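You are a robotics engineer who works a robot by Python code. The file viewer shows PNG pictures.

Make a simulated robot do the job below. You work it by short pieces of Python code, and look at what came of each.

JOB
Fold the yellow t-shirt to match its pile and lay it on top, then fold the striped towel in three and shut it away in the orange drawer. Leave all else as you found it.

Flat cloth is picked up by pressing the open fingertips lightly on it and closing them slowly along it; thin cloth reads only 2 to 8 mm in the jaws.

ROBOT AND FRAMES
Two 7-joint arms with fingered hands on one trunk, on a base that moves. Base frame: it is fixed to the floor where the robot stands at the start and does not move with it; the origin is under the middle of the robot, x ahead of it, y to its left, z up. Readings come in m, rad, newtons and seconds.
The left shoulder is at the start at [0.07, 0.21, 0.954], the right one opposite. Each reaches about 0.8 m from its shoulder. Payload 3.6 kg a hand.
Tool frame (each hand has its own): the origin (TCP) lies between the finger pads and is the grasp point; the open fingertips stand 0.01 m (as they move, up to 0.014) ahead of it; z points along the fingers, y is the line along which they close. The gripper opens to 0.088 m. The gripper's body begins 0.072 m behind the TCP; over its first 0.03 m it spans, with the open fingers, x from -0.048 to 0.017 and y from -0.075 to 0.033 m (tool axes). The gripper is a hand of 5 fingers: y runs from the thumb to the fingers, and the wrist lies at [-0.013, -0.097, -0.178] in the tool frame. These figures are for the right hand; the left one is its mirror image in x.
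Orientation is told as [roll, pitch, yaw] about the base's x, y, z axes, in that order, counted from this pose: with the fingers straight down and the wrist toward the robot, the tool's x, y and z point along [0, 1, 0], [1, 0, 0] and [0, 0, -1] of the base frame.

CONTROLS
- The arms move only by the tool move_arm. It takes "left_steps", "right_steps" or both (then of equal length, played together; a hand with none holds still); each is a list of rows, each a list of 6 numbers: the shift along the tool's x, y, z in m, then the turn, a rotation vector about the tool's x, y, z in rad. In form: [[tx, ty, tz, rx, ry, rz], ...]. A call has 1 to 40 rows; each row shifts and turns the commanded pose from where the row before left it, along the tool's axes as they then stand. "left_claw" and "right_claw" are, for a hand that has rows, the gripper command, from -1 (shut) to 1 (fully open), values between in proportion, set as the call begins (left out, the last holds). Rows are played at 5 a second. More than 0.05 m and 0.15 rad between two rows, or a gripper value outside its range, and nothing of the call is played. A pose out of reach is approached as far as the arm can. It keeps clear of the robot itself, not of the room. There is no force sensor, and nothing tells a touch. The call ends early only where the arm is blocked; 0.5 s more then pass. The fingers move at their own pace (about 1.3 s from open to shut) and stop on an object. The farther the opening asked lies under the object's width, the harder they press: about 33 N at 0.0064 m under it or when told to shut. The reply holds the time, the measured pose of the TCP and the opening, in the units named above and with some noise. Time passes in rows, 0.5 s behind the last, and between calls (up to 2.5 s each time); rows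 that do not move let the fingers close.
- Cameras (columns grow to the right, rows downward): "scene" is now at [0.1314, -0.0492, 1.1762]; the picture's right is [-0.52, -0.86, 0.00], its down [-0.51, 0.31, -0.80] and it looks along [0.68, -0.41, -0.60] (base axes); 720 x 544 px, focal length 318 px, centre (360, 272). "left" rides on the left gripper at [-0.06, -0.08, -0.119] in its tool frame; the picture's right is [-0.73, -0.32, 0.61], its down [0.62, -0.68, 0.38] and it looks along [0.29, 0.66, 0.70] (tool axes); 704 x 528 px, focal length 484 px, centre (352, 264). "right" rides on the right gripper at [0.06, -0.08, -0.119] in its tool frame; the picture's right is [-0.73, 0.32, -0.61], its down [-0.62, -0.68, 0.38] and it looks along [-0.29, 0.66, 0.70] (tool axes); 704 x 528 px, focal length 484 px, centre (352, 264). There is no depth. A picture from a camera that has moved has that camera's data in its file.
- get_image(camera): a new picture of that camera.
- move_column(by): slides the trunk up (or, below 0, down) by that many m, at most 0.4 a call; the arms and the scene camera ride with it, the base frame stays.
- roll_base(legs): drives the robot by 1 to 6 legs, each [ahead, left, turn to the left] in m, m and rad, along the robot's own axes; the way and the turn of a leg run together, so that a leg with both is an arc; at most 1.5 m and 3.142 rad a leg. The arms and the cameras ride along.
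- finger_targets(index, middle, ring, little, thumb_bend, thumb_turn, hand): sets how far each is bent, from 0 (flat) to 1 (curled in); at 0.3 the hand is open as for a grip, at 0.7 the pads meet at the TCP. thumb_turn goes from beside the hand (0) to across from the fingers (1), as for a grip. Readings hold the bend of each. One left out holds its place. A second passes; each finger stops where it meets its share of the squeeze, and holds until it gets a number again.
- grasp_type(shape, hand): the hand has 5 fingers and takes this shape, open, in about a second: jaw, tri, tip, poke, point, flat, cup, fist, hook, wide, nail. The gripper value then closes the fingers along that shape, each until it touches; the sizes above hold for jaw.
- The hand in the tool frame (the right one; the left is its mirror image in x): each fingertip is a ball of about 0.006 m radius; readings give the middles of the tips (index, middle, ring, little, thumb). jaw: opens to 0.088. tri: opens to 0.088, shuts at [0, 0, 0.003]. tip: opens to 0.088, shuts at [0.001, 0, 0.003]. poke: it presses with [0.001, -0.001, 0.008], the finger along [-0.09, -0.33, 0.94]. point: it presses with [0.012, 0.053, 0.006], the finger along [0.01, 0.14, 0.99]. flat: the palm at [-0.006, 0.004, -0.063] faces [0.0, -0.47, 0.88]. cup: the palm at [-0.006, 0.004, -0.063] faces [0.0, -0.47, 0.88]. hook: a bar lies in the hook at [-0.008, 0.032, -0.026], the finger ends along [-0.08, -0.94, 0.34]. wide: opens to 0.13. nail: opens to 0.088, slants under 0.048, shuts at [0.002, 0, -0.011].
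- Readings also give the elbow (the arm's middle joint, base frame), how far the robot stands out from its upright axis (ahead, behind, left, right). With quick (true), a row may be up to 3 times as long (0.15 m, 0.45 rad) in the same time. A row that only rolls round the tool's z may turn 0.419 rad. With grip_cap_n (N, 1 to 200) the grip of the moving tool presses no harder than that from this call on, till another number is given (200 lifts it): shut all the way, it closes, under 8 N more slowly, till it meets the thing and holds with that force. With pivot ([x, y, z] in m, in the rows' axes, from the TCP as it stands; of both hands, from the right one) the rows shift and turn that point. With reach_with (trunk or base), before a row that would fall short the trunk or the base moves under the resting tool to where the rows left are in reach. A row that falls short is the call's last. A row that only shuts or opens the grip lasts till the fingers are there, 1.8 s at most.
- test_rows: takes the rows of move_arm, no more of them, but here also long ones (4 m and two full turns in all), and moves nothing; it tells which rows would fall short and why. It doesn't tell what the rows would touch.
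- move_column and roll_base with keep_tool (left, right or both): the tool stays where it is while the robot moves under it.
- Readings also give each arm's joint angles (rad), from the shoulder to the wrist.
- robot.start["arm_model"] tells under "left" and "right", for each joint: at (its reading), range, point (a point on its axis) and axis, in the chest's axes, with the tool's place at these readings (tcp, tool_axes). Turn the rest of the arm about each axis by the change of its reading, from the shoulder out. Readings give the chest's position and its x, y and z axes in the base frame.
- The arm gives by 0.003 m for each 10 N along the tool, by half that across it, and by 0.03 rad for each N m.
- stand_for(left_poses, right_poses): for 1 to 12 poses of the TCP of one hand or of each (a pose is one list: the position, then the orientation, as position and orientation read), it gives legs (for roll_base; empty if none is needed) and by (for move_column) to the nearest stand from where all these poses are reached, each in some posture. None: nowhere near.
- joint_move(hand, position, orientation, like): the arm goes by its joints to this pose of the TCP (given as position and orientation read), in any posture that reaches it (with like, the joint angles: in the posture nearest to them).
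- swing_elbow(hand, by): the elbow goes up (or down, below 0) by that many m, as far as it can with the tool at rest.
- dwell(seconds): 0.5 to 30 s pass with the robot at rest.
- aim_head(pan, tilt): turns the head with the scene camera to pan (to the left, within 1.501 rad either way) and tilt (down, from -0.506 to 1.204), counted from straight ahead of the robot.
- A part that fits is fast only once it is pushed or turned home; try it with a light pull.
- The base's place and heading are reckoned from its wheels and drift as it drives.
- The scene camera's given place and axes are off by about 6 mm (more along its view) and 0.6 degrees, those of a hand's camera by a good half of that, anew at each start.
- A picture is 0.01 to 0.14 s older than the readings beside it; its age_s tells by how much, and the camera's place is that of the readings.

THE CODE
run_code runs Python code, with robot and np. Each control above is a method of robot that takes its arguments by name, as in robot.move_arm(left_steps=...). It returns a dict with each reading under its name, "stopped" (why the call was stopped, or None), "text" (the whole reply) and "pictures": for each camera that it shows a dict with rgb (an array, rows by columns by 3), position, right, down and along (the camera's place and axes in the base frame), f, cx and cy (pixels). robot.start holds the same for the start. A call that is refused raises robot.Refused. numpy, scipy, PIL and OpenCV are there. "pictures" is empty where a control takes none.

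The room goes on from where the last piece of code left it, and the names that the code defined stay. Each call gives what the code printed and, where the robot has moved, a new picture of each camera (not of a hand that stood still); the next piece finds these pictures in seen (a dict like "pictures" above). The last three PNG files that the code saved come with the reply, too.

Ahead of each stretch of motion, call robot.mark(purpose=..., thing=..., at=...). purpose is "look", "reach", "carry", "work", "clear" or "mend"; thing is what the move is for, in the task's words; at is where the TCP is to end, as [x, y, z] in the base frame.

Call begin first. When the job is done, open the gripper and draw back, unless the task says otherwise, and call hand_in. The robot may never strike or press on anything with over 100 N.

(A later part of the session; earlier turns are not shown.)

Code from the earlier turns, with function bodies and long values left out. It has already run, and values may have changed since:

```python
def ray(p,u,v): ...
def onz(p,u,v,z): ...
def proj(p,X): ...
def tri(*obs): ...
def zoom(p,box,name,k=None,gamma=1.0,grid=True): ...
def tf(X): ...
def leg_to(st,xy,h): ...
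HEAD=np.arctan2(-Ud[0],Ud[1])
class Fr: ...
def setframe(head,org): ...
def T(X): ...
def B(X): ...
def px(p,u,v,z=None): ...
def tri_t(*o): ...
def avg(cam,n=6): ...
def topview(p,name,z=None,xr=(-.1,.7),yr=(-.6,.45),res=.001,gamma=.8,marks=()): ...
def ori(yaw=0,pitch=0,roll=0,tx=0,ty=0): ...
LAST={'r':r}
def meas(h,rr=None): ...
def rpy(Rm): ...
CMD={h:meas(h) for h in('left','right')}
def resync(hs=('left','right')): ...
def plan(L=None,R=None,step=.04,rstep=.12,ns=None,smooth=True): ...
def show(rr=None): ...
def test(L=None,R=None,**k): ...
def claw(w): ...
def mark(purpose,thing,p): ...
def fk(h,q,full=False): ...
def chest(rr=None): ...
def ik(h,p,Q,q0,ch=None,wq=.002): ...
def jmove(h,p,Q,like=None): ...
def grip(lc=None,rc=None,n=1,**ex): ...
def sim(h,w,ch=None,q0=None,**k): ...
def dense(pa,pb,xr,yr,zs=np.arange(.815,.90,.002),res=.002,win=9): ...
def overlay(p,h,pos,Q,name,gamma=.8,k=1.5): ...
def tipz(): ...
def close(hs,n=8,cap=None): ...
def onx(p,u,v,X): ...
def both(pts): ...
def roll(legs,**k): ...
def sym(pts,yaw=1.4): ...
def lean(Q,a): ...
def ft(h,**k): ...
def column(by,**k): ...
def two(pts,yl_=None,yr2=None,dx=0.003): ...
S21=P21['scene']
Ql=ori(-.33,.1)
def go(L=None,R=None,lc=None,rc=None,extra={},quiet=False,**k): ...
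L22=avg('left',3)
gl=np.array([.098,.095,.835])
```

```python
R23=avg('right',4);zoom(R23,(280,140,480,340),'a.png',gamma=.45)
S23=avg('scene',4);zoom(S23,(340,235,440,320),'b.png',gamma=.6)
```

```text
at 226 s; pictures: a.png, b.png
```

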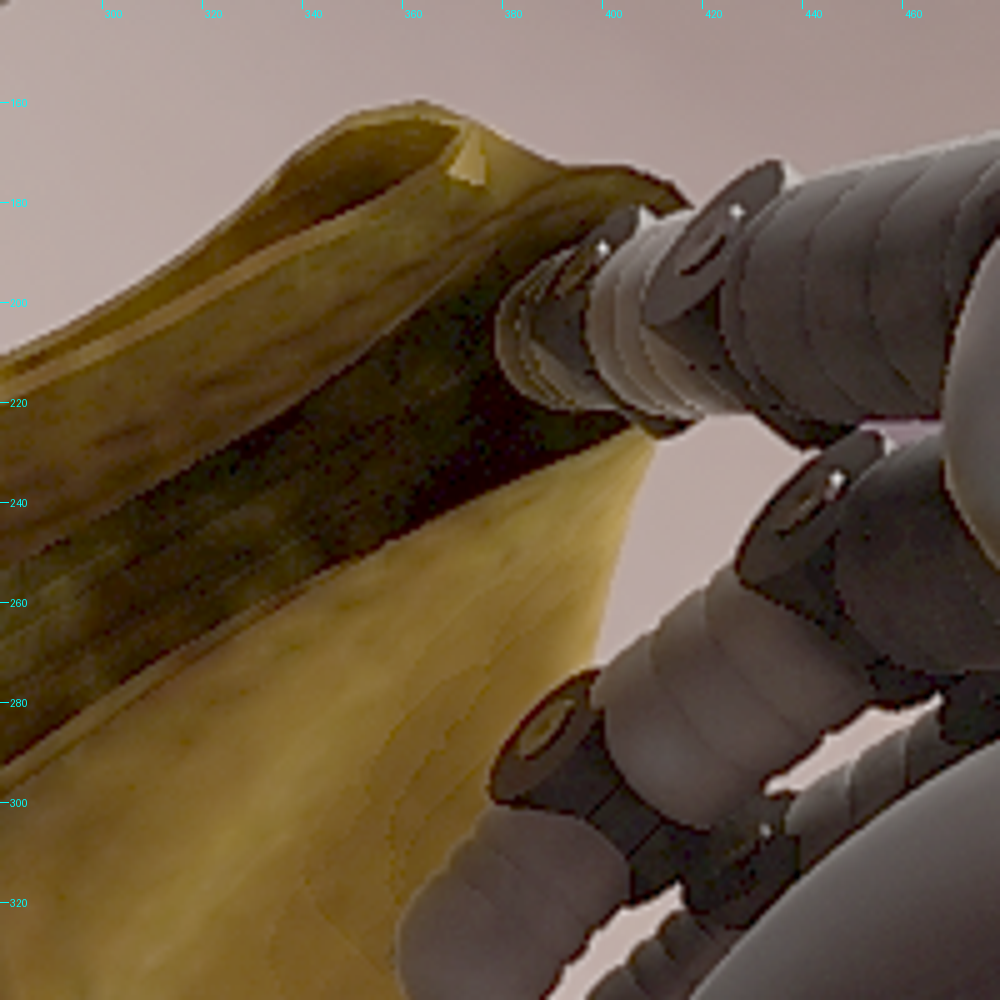

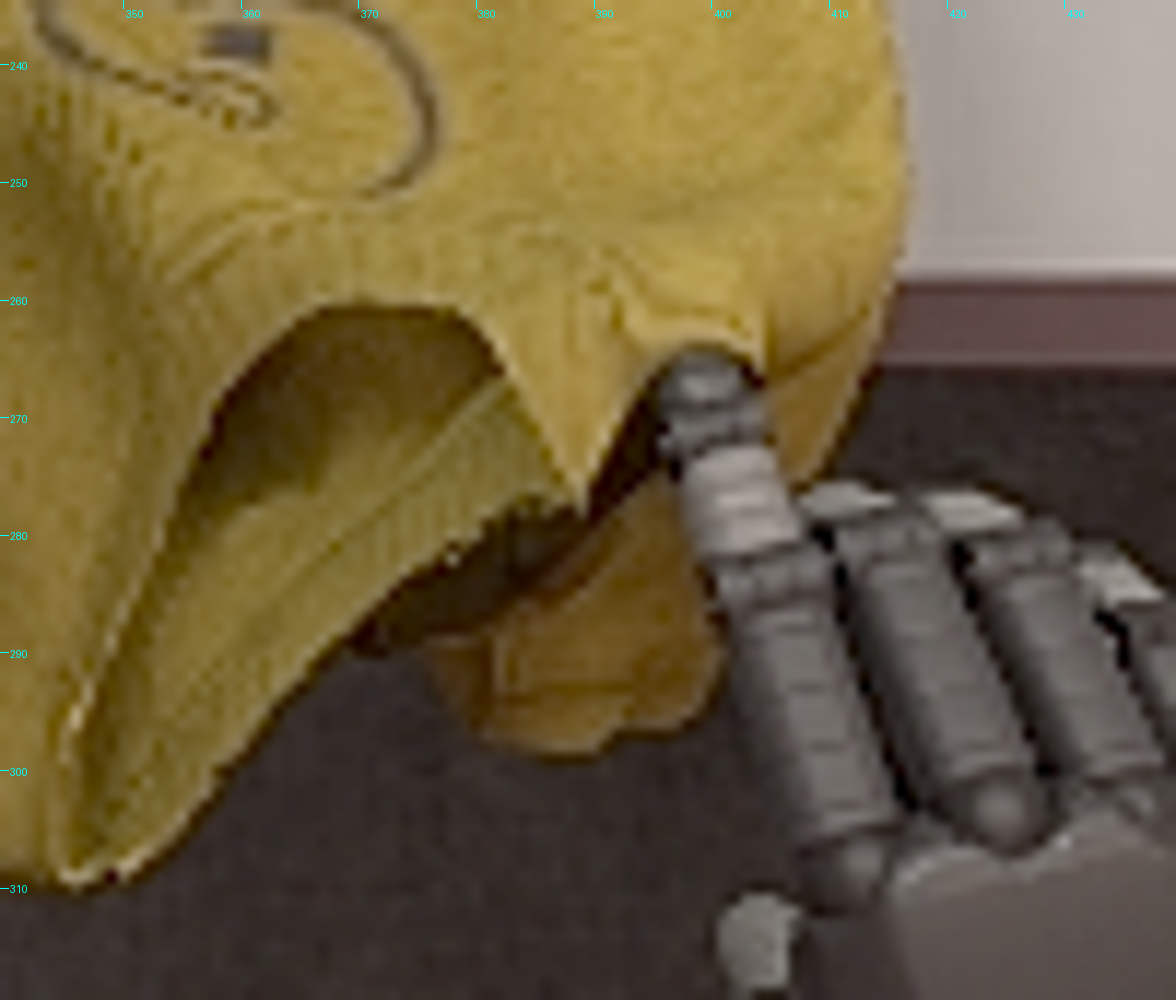

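```python
mark("mend","yellow t-shirt",(-.145,-.05,.845))
go(R=[((-.147,-.05,.845),ori(.32,-1.05))],step=.012)
```

```text
left pos [0.0955 0.0971 0.8343] err [0.0013 0.0008 0.0013] rpy [ 0.01  0.1  -0.33] w 0.0001 q [ 1.34  0.48 -1.5   1.46  1.01 -1.09  0.74] elb [-0.16  0.36  1.04]
right pos [-0.147  -0.0515  0.8443] err [ 0.     -0.0015 -0.0007] rpy [-0.   -1.05  0.32] w 0.0925 q [ 0.32  0.94 -1.51  2.36 -1.39 -1.2   1.76] elb [-0.37 -0.41  0.91]
t 227.7 stopped None chest [-0.5083  0.0289  1.108 ]
["right joints allow a turn about the tool's z of: [1.745, -1.571]"]
at 228 s; pictures: scene, right
```

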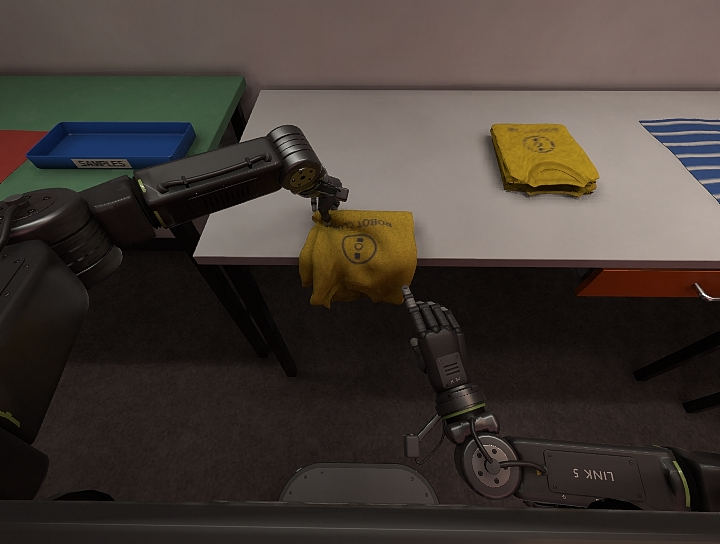

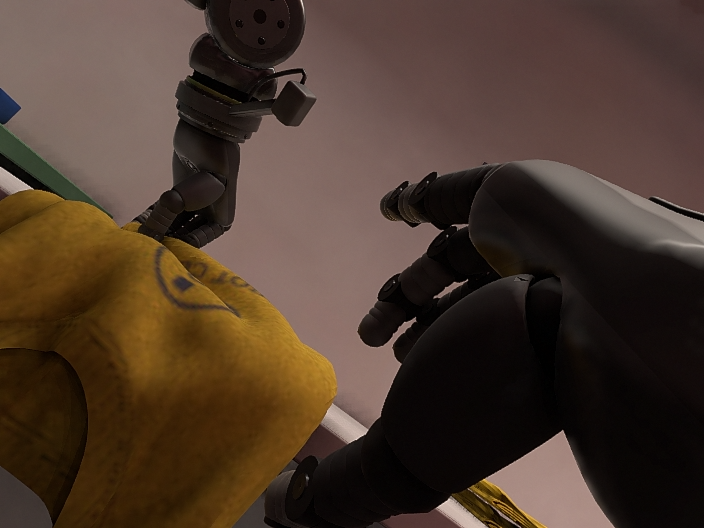

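```python
Qr=ori(.33,.1);gr=np.array([.088,-.04,.835])
Rw=[((-.10,-.10,.88),ori(.5,-.9)),((.0,-.08,.93),ori(.45,-.5)),((.07,-.05,.93),ori(.36,-.1)),(gr+[0,0,.07],Qr)]
mark("reach","yellow t-shirt",gr)
go(R=Rw,rc=claw(.055),step=.035)
P24={c:avg(c,3) for c in('scene','left','right')}
overlay(P24['right'],'right',gr,Qr,'a.png')
print(LAST['r']['left_fingertips'])
zoom(P24['left'],(200,150,600,528),'b.png')
```

```text
left pos [0.0941 0.0978 0.8345] err [-0.0001  0.0015  0.0015] rpy [ 0.01  0.1  -0.33] w 0.0001 q [ 1.34  0.48 -1.5   1.47  1.01 -1.1   0.74] elb [-0.16  0.36  1.05]
right pos [ 0.0883 -0.0404  0.9036] err [ 0.0003 -0.0004 -0.0014] rpy [0.   0.11 0.34] w 0.056 q [ 1.46  0.55 -1.46  1.57  1.12 -1.21  0.75] elb [-0.16 -0.31  1.08]
t 231.1 stopped None chest [-0.5064  0.0287  1.107 ]
["right joints allow a turn about the tool's z of: [1.396, -1.396]"]
[[-0.005, -0.001, 0.0017], [0.0106, -0.0016, 0.0046], [0.0237, -0.0004, 0.0013], [0.0363, -0.0001, -0.0099], [-0.0008, -0.0168, 0.0021]]
at 231 s; pictures: scene, right, a.png, b.png
```

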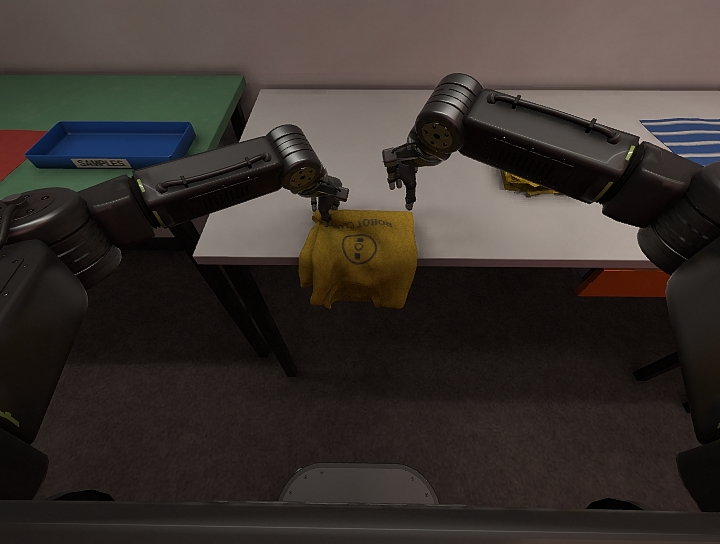

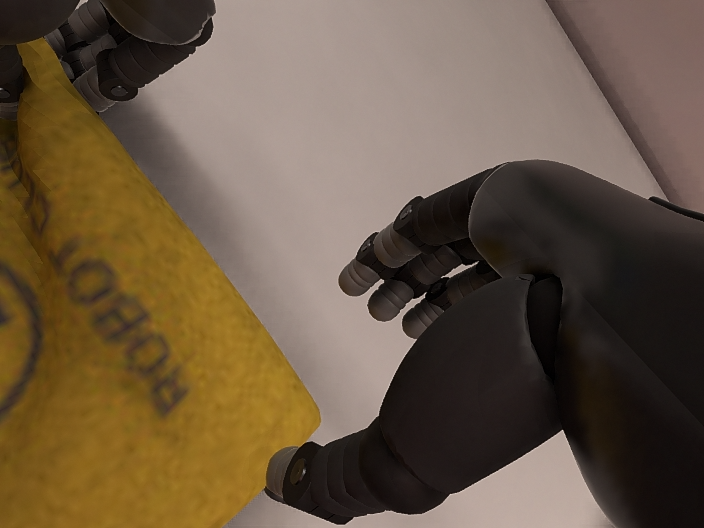

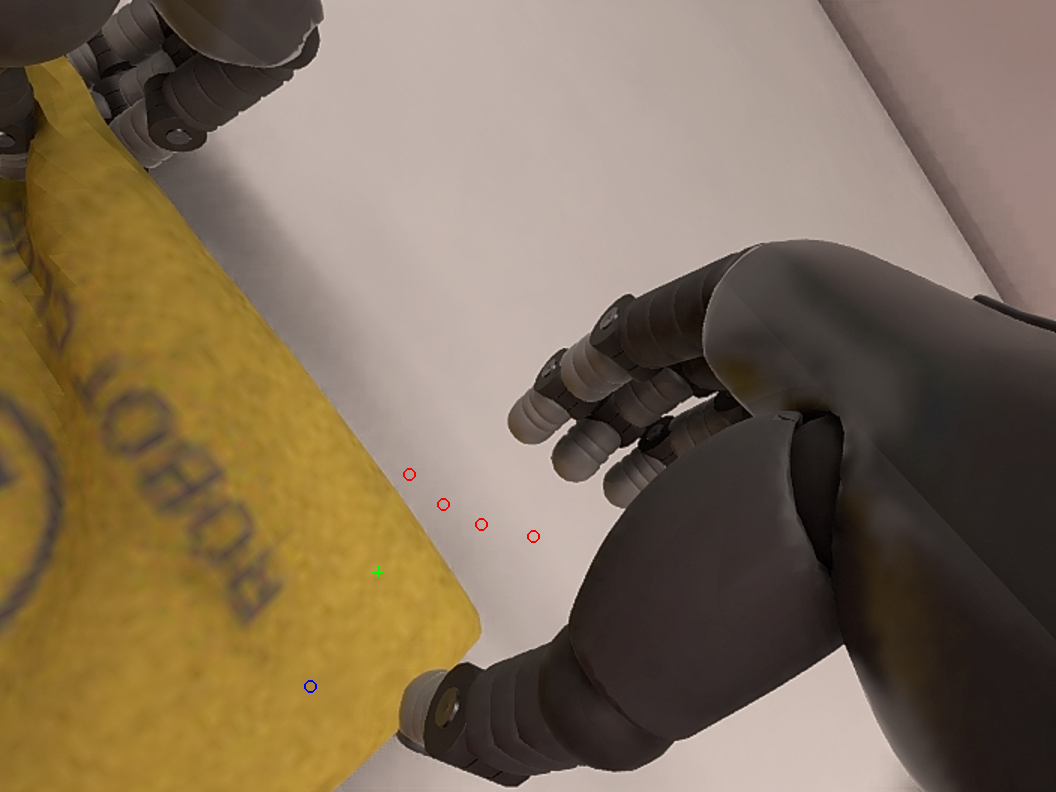

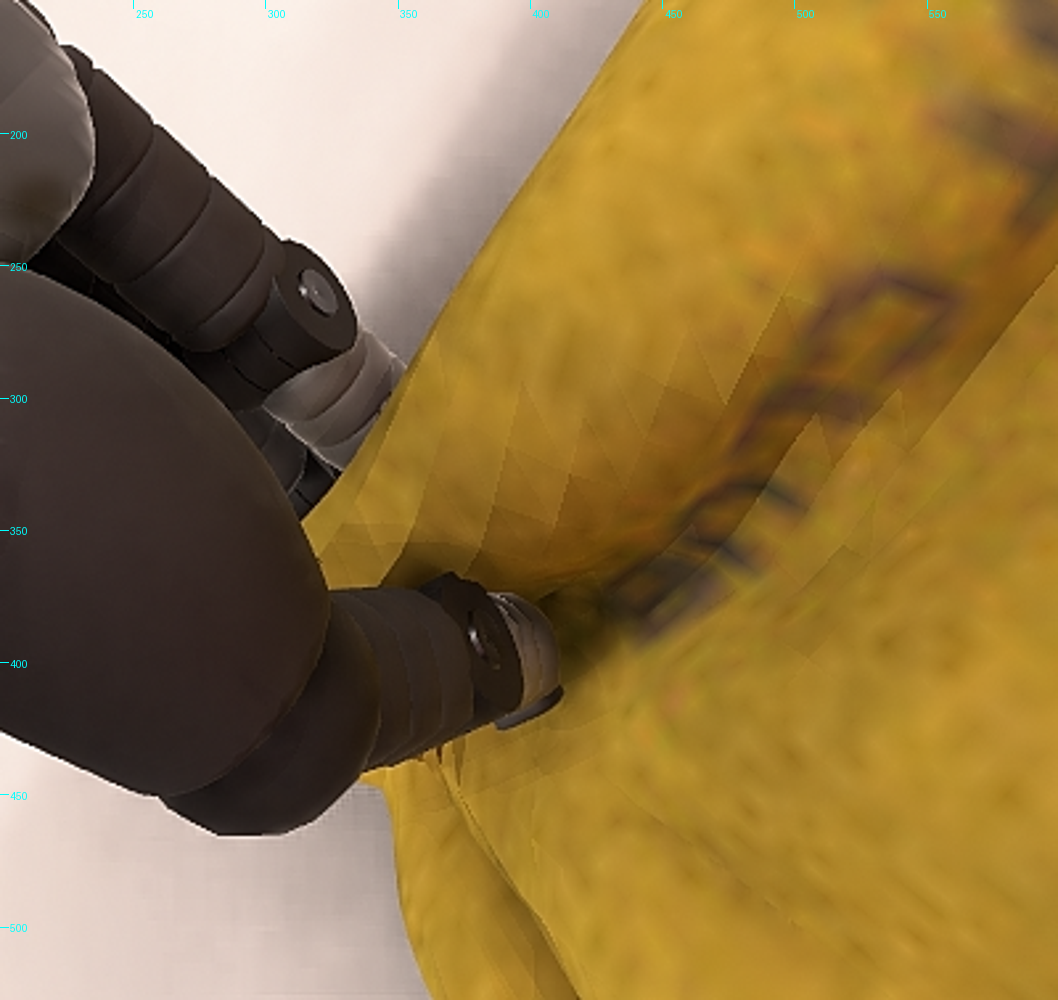

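```python
gr=np.array([.086,-.04,.835])
go(R=[gr],step=.018,quiet=True);tipz()
go(R=[gr-[0,0,.002],None],rc=-1,ns=[5,6],extra={'grip_cap_n':18});tipz()
print(LAST['r']['right_fingertips'])
```

```text
left tip bottoms [0.827  0.8243 0.8275 0.8387 0.8282] bend [0.71, 0.72, 0.72, 0.72, 0.6, 1.0]
right tip bottoms [0.8217 0.8237 0.8262 0.8364 0.8302] bend [0.44, 0.45, 0.45, 0.45, 0.45, 0.99]
left pos [0.0939 0.0977 0.8346] err [-0.0003  0.0014  0.0016] rpy [ 0.01  0.1  -0.33] w 0.0001 q [ 1.34  0.48 -1.5   1.46  1.01 -1.09  0.74] elb [-0.17  0.36  1.04]
right pos [ 0.0852 -0.0392  0.8347] err [-0.0008  0.0008  0.0017] rpy [0.   0.1  0.33] w 0.0 q [ 1.36  0.54 -1.53  1.54  1.01 -1.09  0.79] elb [-0.16 -0.31  1.05]
t 235.9 stopped None chest [-0.5077  0.03    1.1078]
["right joints allow a turn about the tool's z of: [1.571, -1.396]"]
left tip bottoms [0.8257 0.8243 0.8275 0.8387 0.8282] bend [0.71, 0.72, 0.72, 0.72, 0.6, 1.0]
right tip bottoms [0.8257 0.8241 0.828  0.839  0.8283] bend [0.71, 0.71, 0.72, 0.72, 0.6, 1.0]
[[0.0052, 0.0007, 0.0029], [-0.0091, 0.0001, 0.0046], [-0.0236, -0.0011, 0.0008], [-0.0358, 0.0005, -0.0104], [0.0002, -0.0158, 0.002]]
at 236 s; pictures: scene, right
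```

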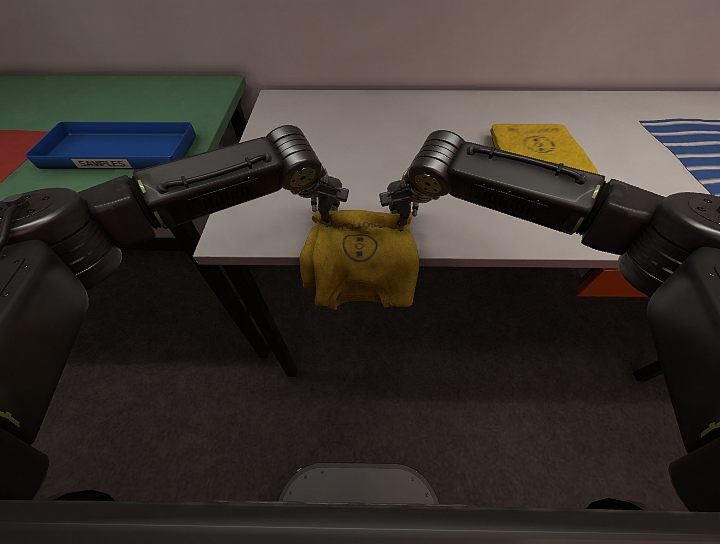

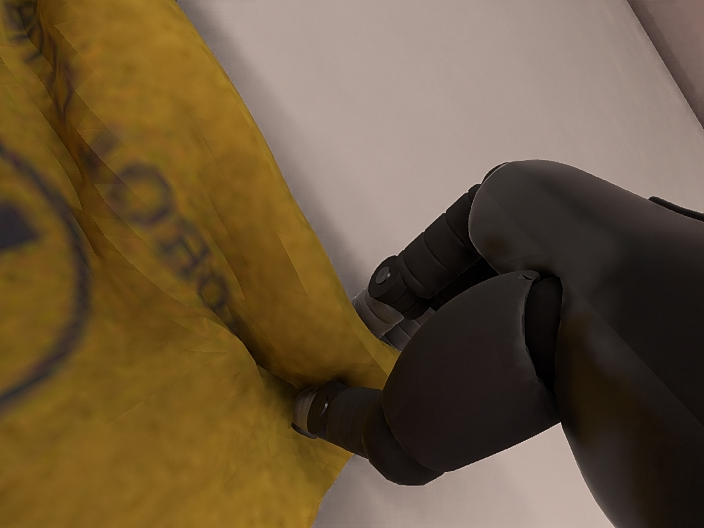

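```python
yl,yr_=.099,-.041
def two(pts):
    return [((x,yl,z),ori(-yw,pt)) for x,z,pt,yw in pts],[((x,yr_,z),ori(yw,pt)) for x,z,pt,yw in pts]
C1=[(.11,.855,.05,.33),(.17,.90,0,.33)]
mark("carry","yellow t-shirt",(.385,-.46,.88))
go(*two(C1),step=.015)
S25=avg('scene',3);zoom(S25,(270,130,450,300),'a.png',gamma=.6)
print(LAST['r']['left_fingertips'],LAST['r']['right_fingertips'])
```

```text
left pos [0.1717 0.1009 0.8988] err [ 0.0017  0.0019 -0.0012] rpy [ 0.01  0.   -0.33] w 0.0001 q [ 1.43  0.36 -1.41  1.16  1.09 -1.04  0.52] elb [-0.15  0.33  1.07]
right pos [ 0.1707 -0.0415  0.8982] err [ 0.0007 -0.0005 -0.0018] rpy [-0.    0.01  0.33] w 0.0 q [ 1.44  0.41 -1.44  1.2   1.12 -1.03  0.54] elb [-0.15 -0.27  1.07]
t 238.5 stopped None chest [-0.5047  0.0285  1.1073]
["left joints allow a turn about the tool's z of: [0.873, -1.396]", "right joints allow a turn about the tool's z of: [1.396, -0.873]"]
[[-0.0052, 0.0002, 0.003], [0.0106, -0.0016, 0.0046], [0.0237, -0.0004, 0.0013], [0.0363, -0.0001, -0.0099], [0.0, -0.0164, 0.0024]] [[0.0059, 0.0004, 0.0032], [-0.0101, -0.0004, 0.0042], [-0.0236, -0.0011, 0.0008], [-0.0358, 0.0005, -0.0104], [0.0005, -0.015, 0.0031]]
at 239 s; pictures: scene, right, left, a.png
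```

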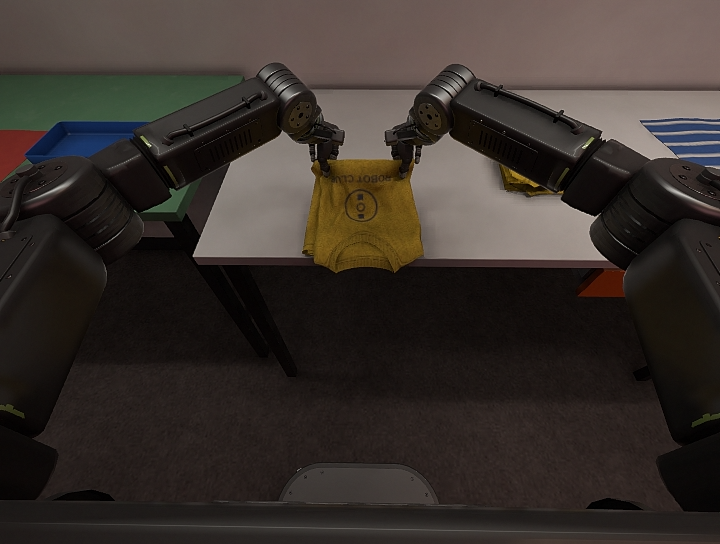

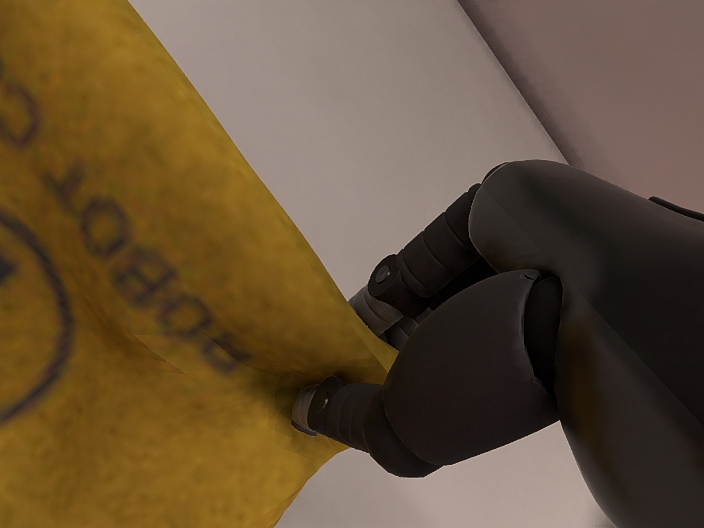

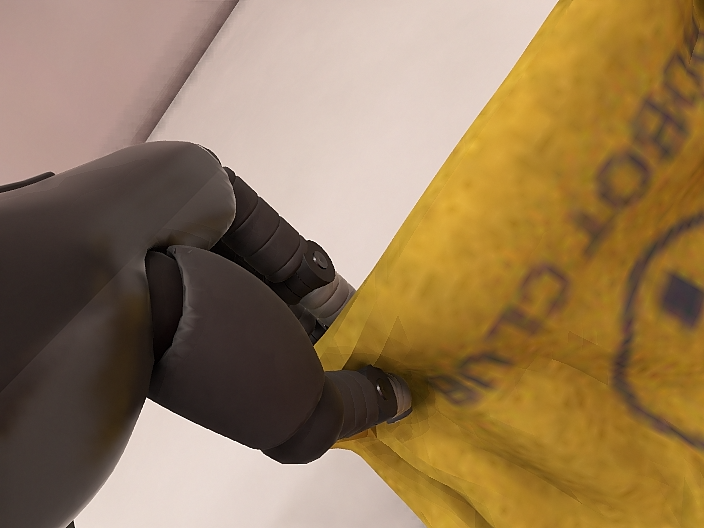

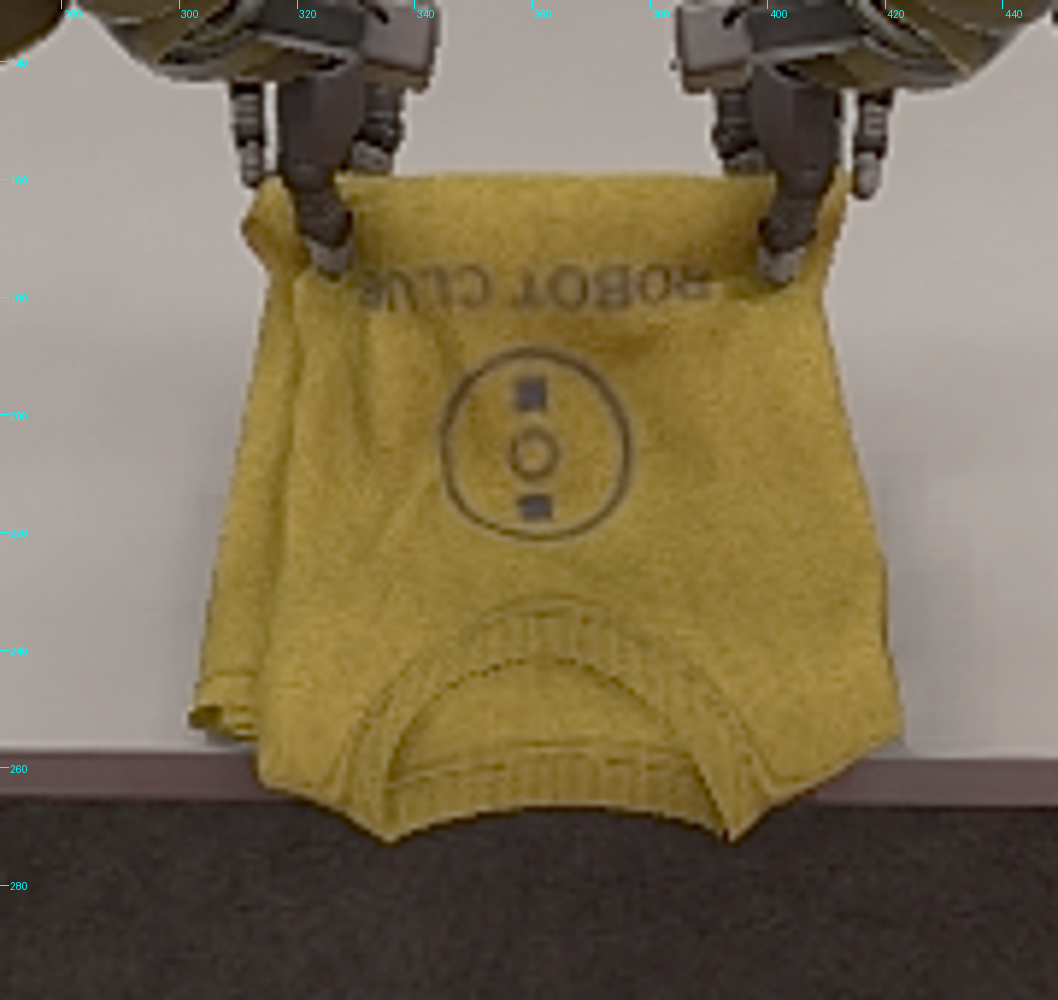

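```python
c,C=chest()
for X,z,pt in[(.19,1.11,-.45),(.19,1.08,-.4),(.3,.97,-.2),(.385,.875,0)]:
    x,e=ik('right',np.array([X,yr_,z]),ori(.33,pt),LAST['r']['right_joint angles'],(c+[.2,0,.13],C));print(x.round(2),round(e,3))
mark("carry","yellow t-shirt",(.385,-.46,.88))
column(.13)
C2=[(.12,1.09,-.25,.33),(.0,1.115,-.5,.33)]
go(*two(C2),step=.025)
S25=avg('scene',3);zoom(S25,(250,110,470,330),'a.png',gamma=.6)
```

```text
[ 1.24  0.85 -1.25  2.36  0.46 -1.3   1.19] 0.0
[ 1.2   0.84 -1.29  2.33  0.44 -1.28  1.19] 0.0
[ 1.18  0.63 -1.4   1.7   0.6  -0.96  0.95] 0.0
[ 1.21  0.25 -1.49  0.83  1.06 -0.71  0.43] 0.0
left pos [0.1717 0.0995 1.0275] err [0. 0. 0.] rpy [ 0.01  0.   -0.33] w 0.0001 q [ 1.44  0.37 -1.44  1.17  1.11 -1.03  0.53] elb [-0.15  0.33  1.2 ]
right pos [ 0.1705 -0.0414  1.0274] err [0. 0. 0.] rpy [0.   0.01 0.33] w 0.0 q [ 1.45  0.41 -1.46  1.2   1.12 -1.02  0.55] elb [-0.15 -0.28  1.21]
t 241.0 stopped None chest [-0.5036  0.0289  1.2373]
left pos [-0.0005  0.1007  1.116 ] err [-0.0005  0.0017  0.001 ] rpy [-0.01 -0.5  -0.32] w 0.0001 q [ 1.35  0.84 -1.37  2.33  0.42 -1.23  1.26] elb [-0.22  0.45  1.19]
right pos [ 0.0008 -0.0411  1.1161] err [ 0.0008 -0.0001  0.0011] rpy [ 0.   -0.5   0.33] w 0.0 q [ 1.38  0.87 -1.4   2.34  0.42 -1.22  1.29] elb [-0.22 -0.4   1.2 ]
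t 243.5 stopped None chest [-0.506  0.029  1.237]
["left joints allow a turn about the tool's z of: [4.014, -0.175]", "right joints allow a turn about the tool's z of: [0.175, -4.189]"]
at 244 s; pictures: scene, right, left, a.png
```

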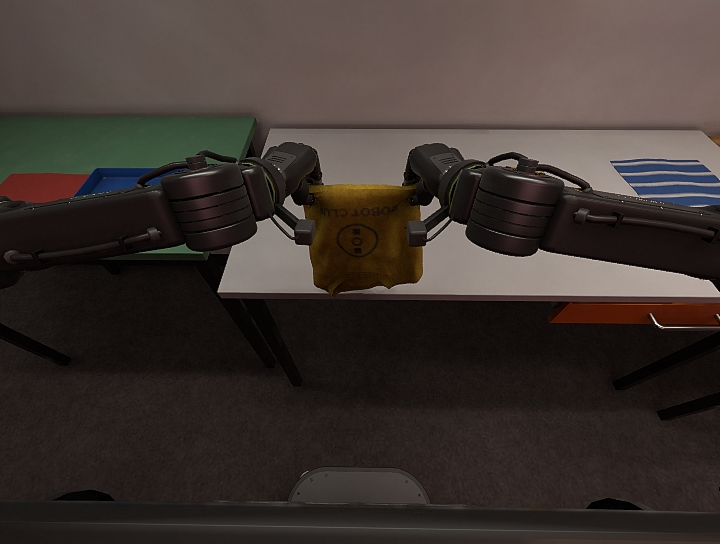

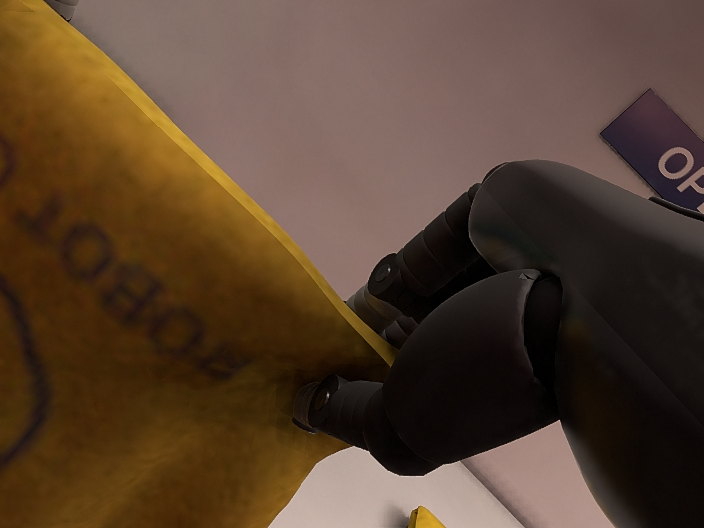

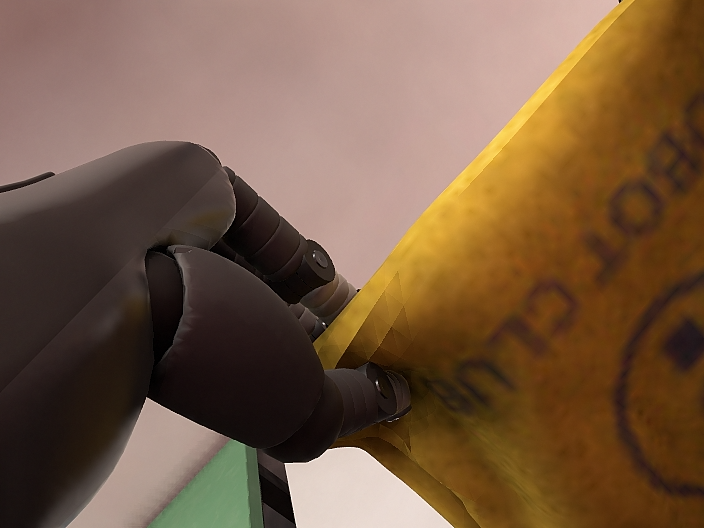

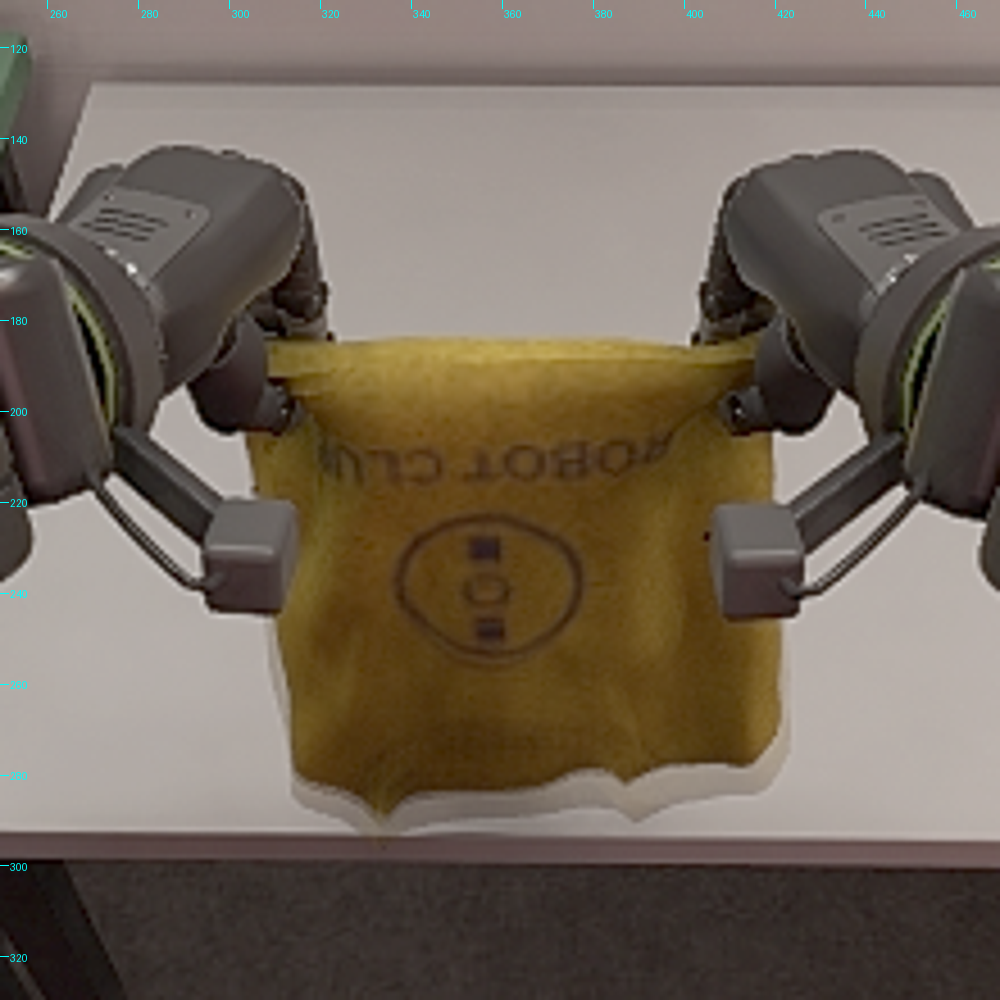

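```python
roll([[.2,-.42,0]]);resync()
S26=avg('scene',3);zoom(S26,(220,110,500,400),'a.png',gamma=.6)
print(LAST['r']['robot x, y, heading'],HEAD)
```

```text
left pos [ 0.2098 -0.3247  1.115 ] err [0.0018 0.0011 0.    ] rpy [-0.01 -0.5  -0.33] w 0.0001 q [ 1.35  0.84 -1.37  2.32  0.42 -1.23  1.26] elb [-0.01  0.02  1.19]
right pos [ 0.2116 -0.4683  1.1166] err [ 0.0036 -0.0026  0.0016] rpy [ 0.   -0.5   0.32] w 0.0 q [ 1.38  0.87 -1.4   2.34  0.42 -1.22  1.29] elb [-0.01 -0.82  1.2 ]
t 249.0 stopped None chest [-0.295  -0.3956  1.2372]
[0.7484, 0.271, -0.858] -0.8693096407844219
at 250 s; pictures: scene, right, left, a.png
```

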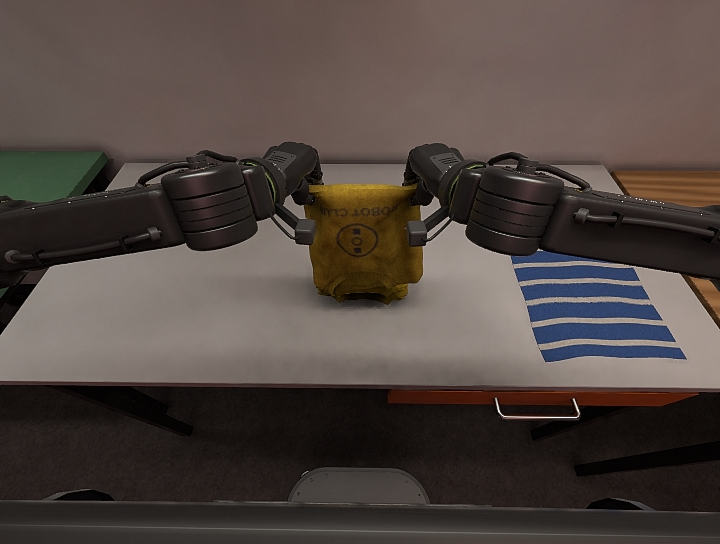

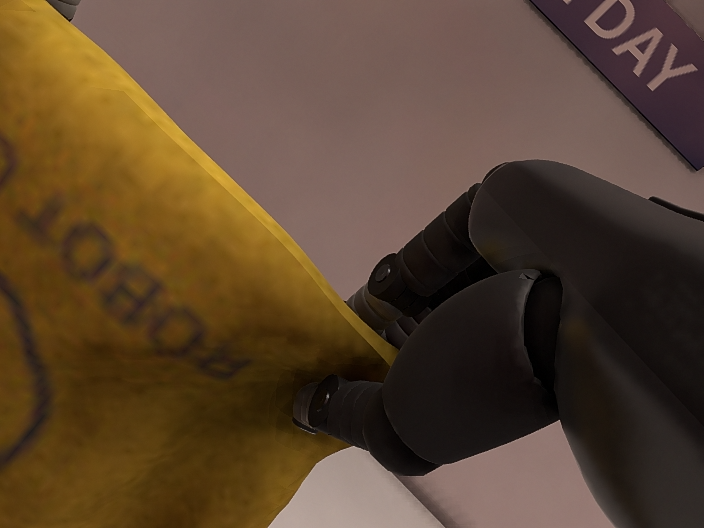

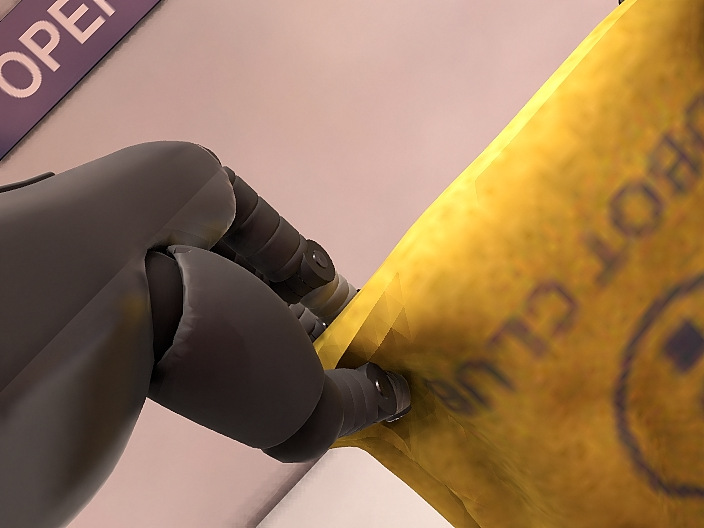

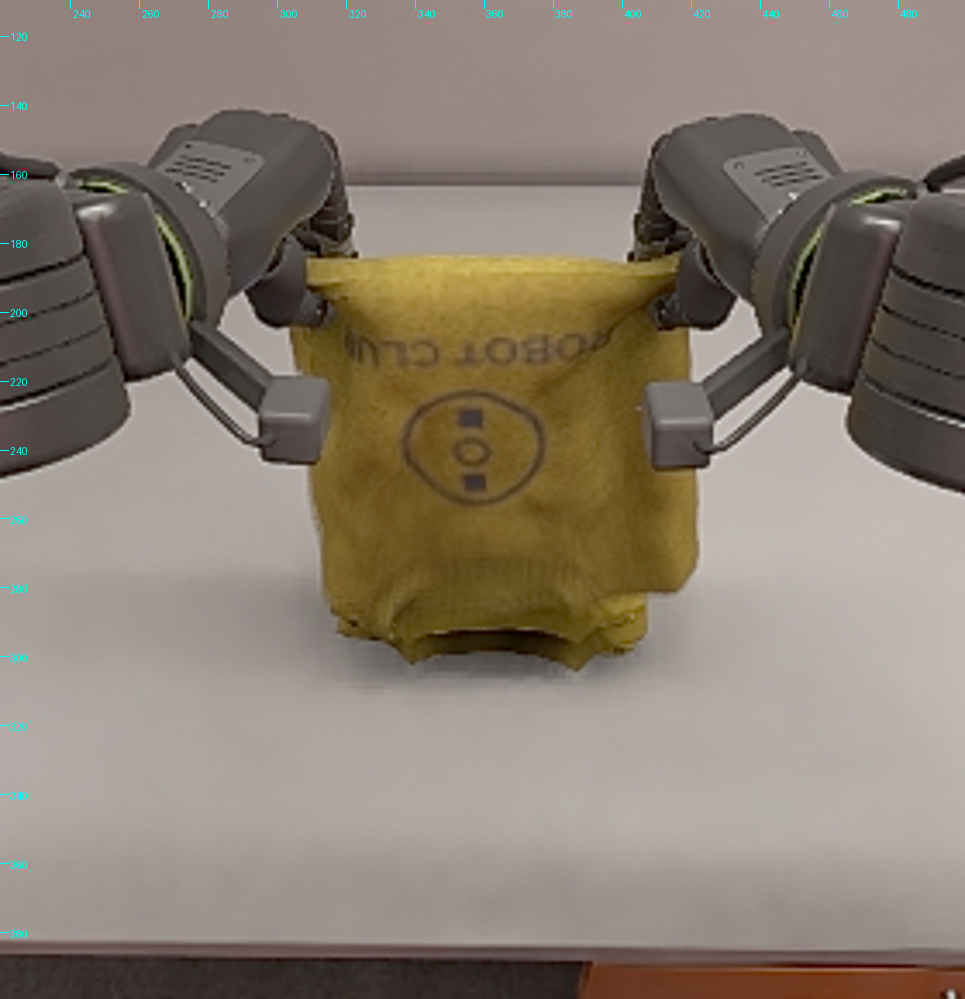

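```python
print('low neck tips now',px(S26,338.7,301.5,.827),px(S26,387,303.3,.826),' earlier (0.1764,-0.3383),(0.1742,-0.4466)')
print('table edge',px(S26,20,380.5),px(S26,360,384),px(S26,700,388))
print('hang bottom',onx(S26,313,281,.2),onx(S26,420,278,.2),onx(S26,332,292,.2),onx(S26,387,287,.2))
```

```text
low neck tips now [ 0.1821 -0.3427  0.827 ] [ 0.1795 -0.4485  0.826 ]  earlier (0.1764,-0.3383),(0.1742,-0.4466)
table edge [0.005  0.2535 0.822 ] [ 0.0065 -0.3916  0.822 ] [ 0.0071 -1.0282  0.822 ]
hang bottom [ 0.2    -0.2909  0.8801] [ 0.2    -0.512   0.8952] [ 0.2    -0.3276  0.8373] [ 0.2    -0.447   0.8599]
at 250 s; pictures: none, as the robot has not moved
```

```python
yl,yr_=-.3225,-.4635
mark("carry","yellow t-shirt",(.39,yr_,.887))
go(*two([(.19,1.105,-.45,.33)]),step=.01,quiet=True)
column(-.05)
D1=[(.22,1.038,-.35,.33),(.275,1.003,-.2,.33),(.335,.955,-.05,.33),(.375,.91,.08,.33)]
test(*two(D1+[(.39,.887,.15,.33),(.405,.92,.1,.33)]))
go(*two(D1),step=.014)
S27=avg('scene',3);zoom(S27,(270,170,450,330),'a.png',gamma=.6)
```

```text
left pos [ 0.1889 -0.3241  1.0564] err [0. 0. 0.] rpy [-0.   -0.46 -0.33] w 0.0001 q [ 1.34  0.85 -1.38  2.38  0.44 -1.28  1.28] elb [-0.01  0.03  1.14]
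right pos [ 0.1891 -0.4611  1.0544] err [0. 0. 0.] rpy [ 0.   -0.45  0.33] w 0.0 q [ 1.38  0.86 -1.42  2.39  0.44 -1.3   1.31] elb [-0.   -0.81  1.15]
t 253.0 stopped None chest [-0.2963 -0.3965  1.1886]
9 rows: every row is in reach
left fingertips at the last pose, as now bent (base frame): [[1.255, -0.221, 0.916], [1.271, -0.215, 0.915], [1.283, -0.21, 0.918], [1.295, -0.207, 0.929], [1.254, -0.206, 0.918]]
right fingertips at the last pose, as now bent (base frame): [[1.155, -0.307, 0.917], [1.146, -0.32, 0.917], [1.138, -0.331, 0.921], [1.133, -0.343, 0.931], [1.139, -0.303, 0.919]]
left pos [ 0.3753 -0.3206  0.909 ] err [ 0.0003  0.0019 -0.001 ] rpy [ 0.01  0.08 -0.33] w 0.0001 q [ 1.35  0.32 -1.46  1.05  1.11 -0.99  0.47] elb [ 0.06 -0.11  1.12]
right pos [ 0.3749 -0.463   0.91  ] err [-0.0001  0.0005  0.    ] rpy [-0.    0.08  0.33] w 0.0 q [ 1.36  0.35 -1.48  1.09  1.12 -0.98  0.52] elb [ 0.07 -0.68  1.12]
t 257.7 stopped None chest [-0.2946 -0.3948  1.1868]
["left joints allow a turn about the tool's z of: [0.698, -1.222]", "right joints allow a turn about the tool's z of: [1.222, -0.873]"]
at 258 s; pictures: scene, right, left, a.png
```

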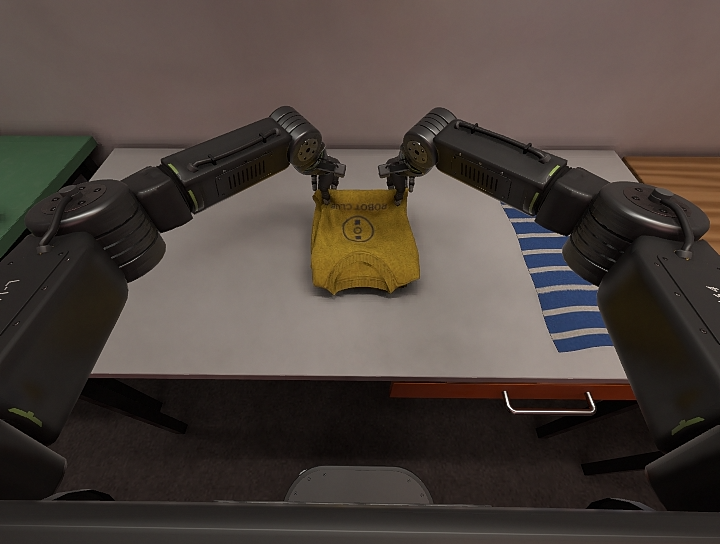

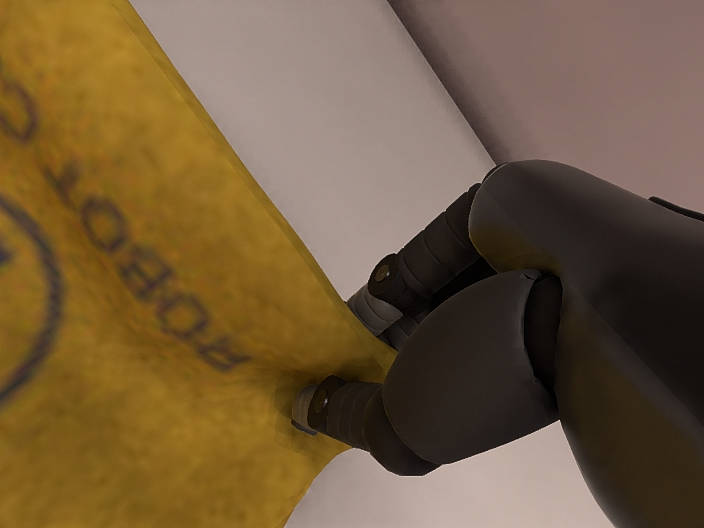

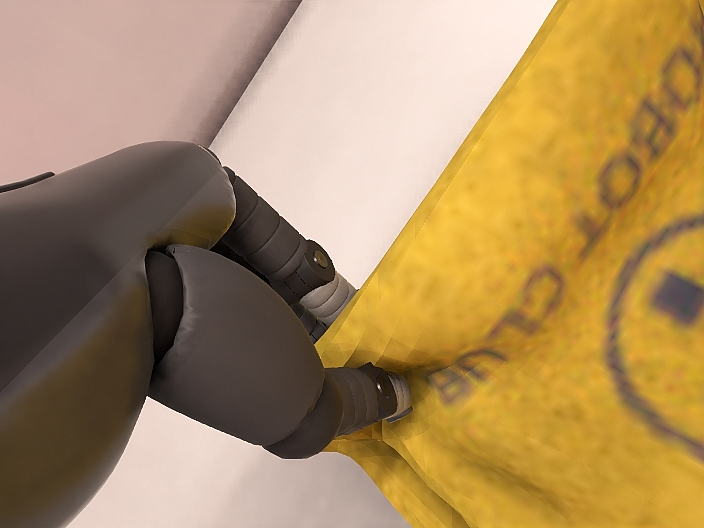

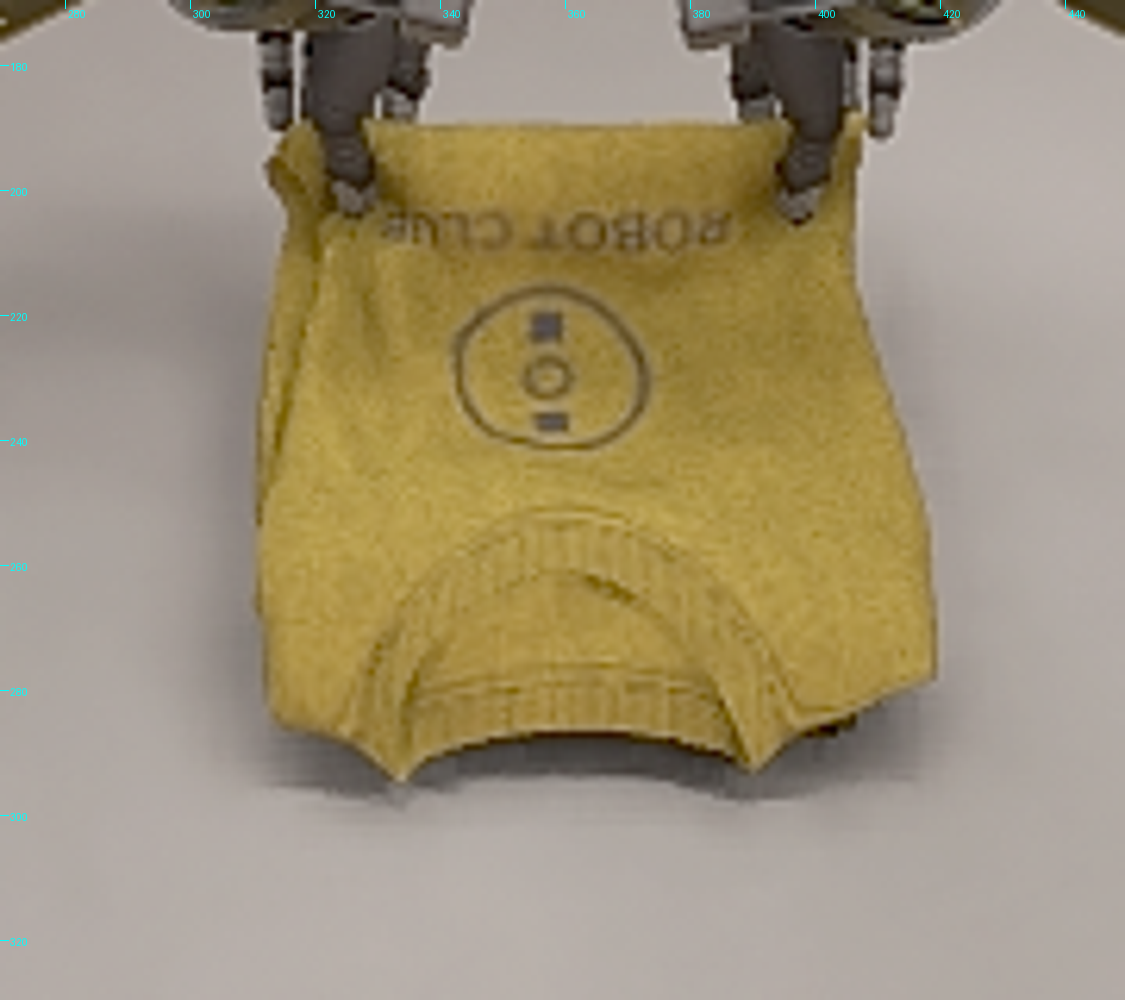

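```python
print(px(S27,333.5,294,.865),px(S27,390,293,.865),px(S27,313,284,.87),px(S27,419,278,.87))
go(*two([(.392,.893,.15,.33),(.398,.884,.18,.33)]),step=.01,quiet=True)
mark("clear","yellow t-shirt",(.43,yr_,.96))
grip(lc=claw(.055),rc=claw(.055),n=6)
S27=avg('scene',3);zoom(S27,(270,170,450,330),'a.png',gamma=.6)
```

```text
[ 0.1473 -0.3396  0.865 ] [ 0.1509 -0.447   0.865 ] [ 0.1663 -0.2993  0.87  ] [ 0.1828 -0.5044  0.87  ]
left pos [ 0.3981 -0.319   0.8835] err [ 0.0001  0.0035 -0.0005] rpy [ 0.    0.19 -0.33] w 0.0548 q [ 1.34  0.09 -1.41  0.57  1.25 -0.99  0.16] elb [ 0.07 -0.18  1.12]
right pos [ 0.3978 -0.463   0.883 ] err [-0.0002  0.0005 -0.001 ] rpy [-0.    0.18  0.33] w 0.055 q [ 1.34  0.14 -1.44  0.66  1.25 -0.99  0.23] elb [ 0.07 -0.62  1.12]
t 262.3 stopped None chest [-0.2941 -0.3949  1.1868]
["left joints allow a turn about the tool's z of: [0.175, -0.698]", "right joints allow a turn about the tool's z of: [0.698, -0.175]"]
at 262 s; pictures: scene, right, left, a.png
```

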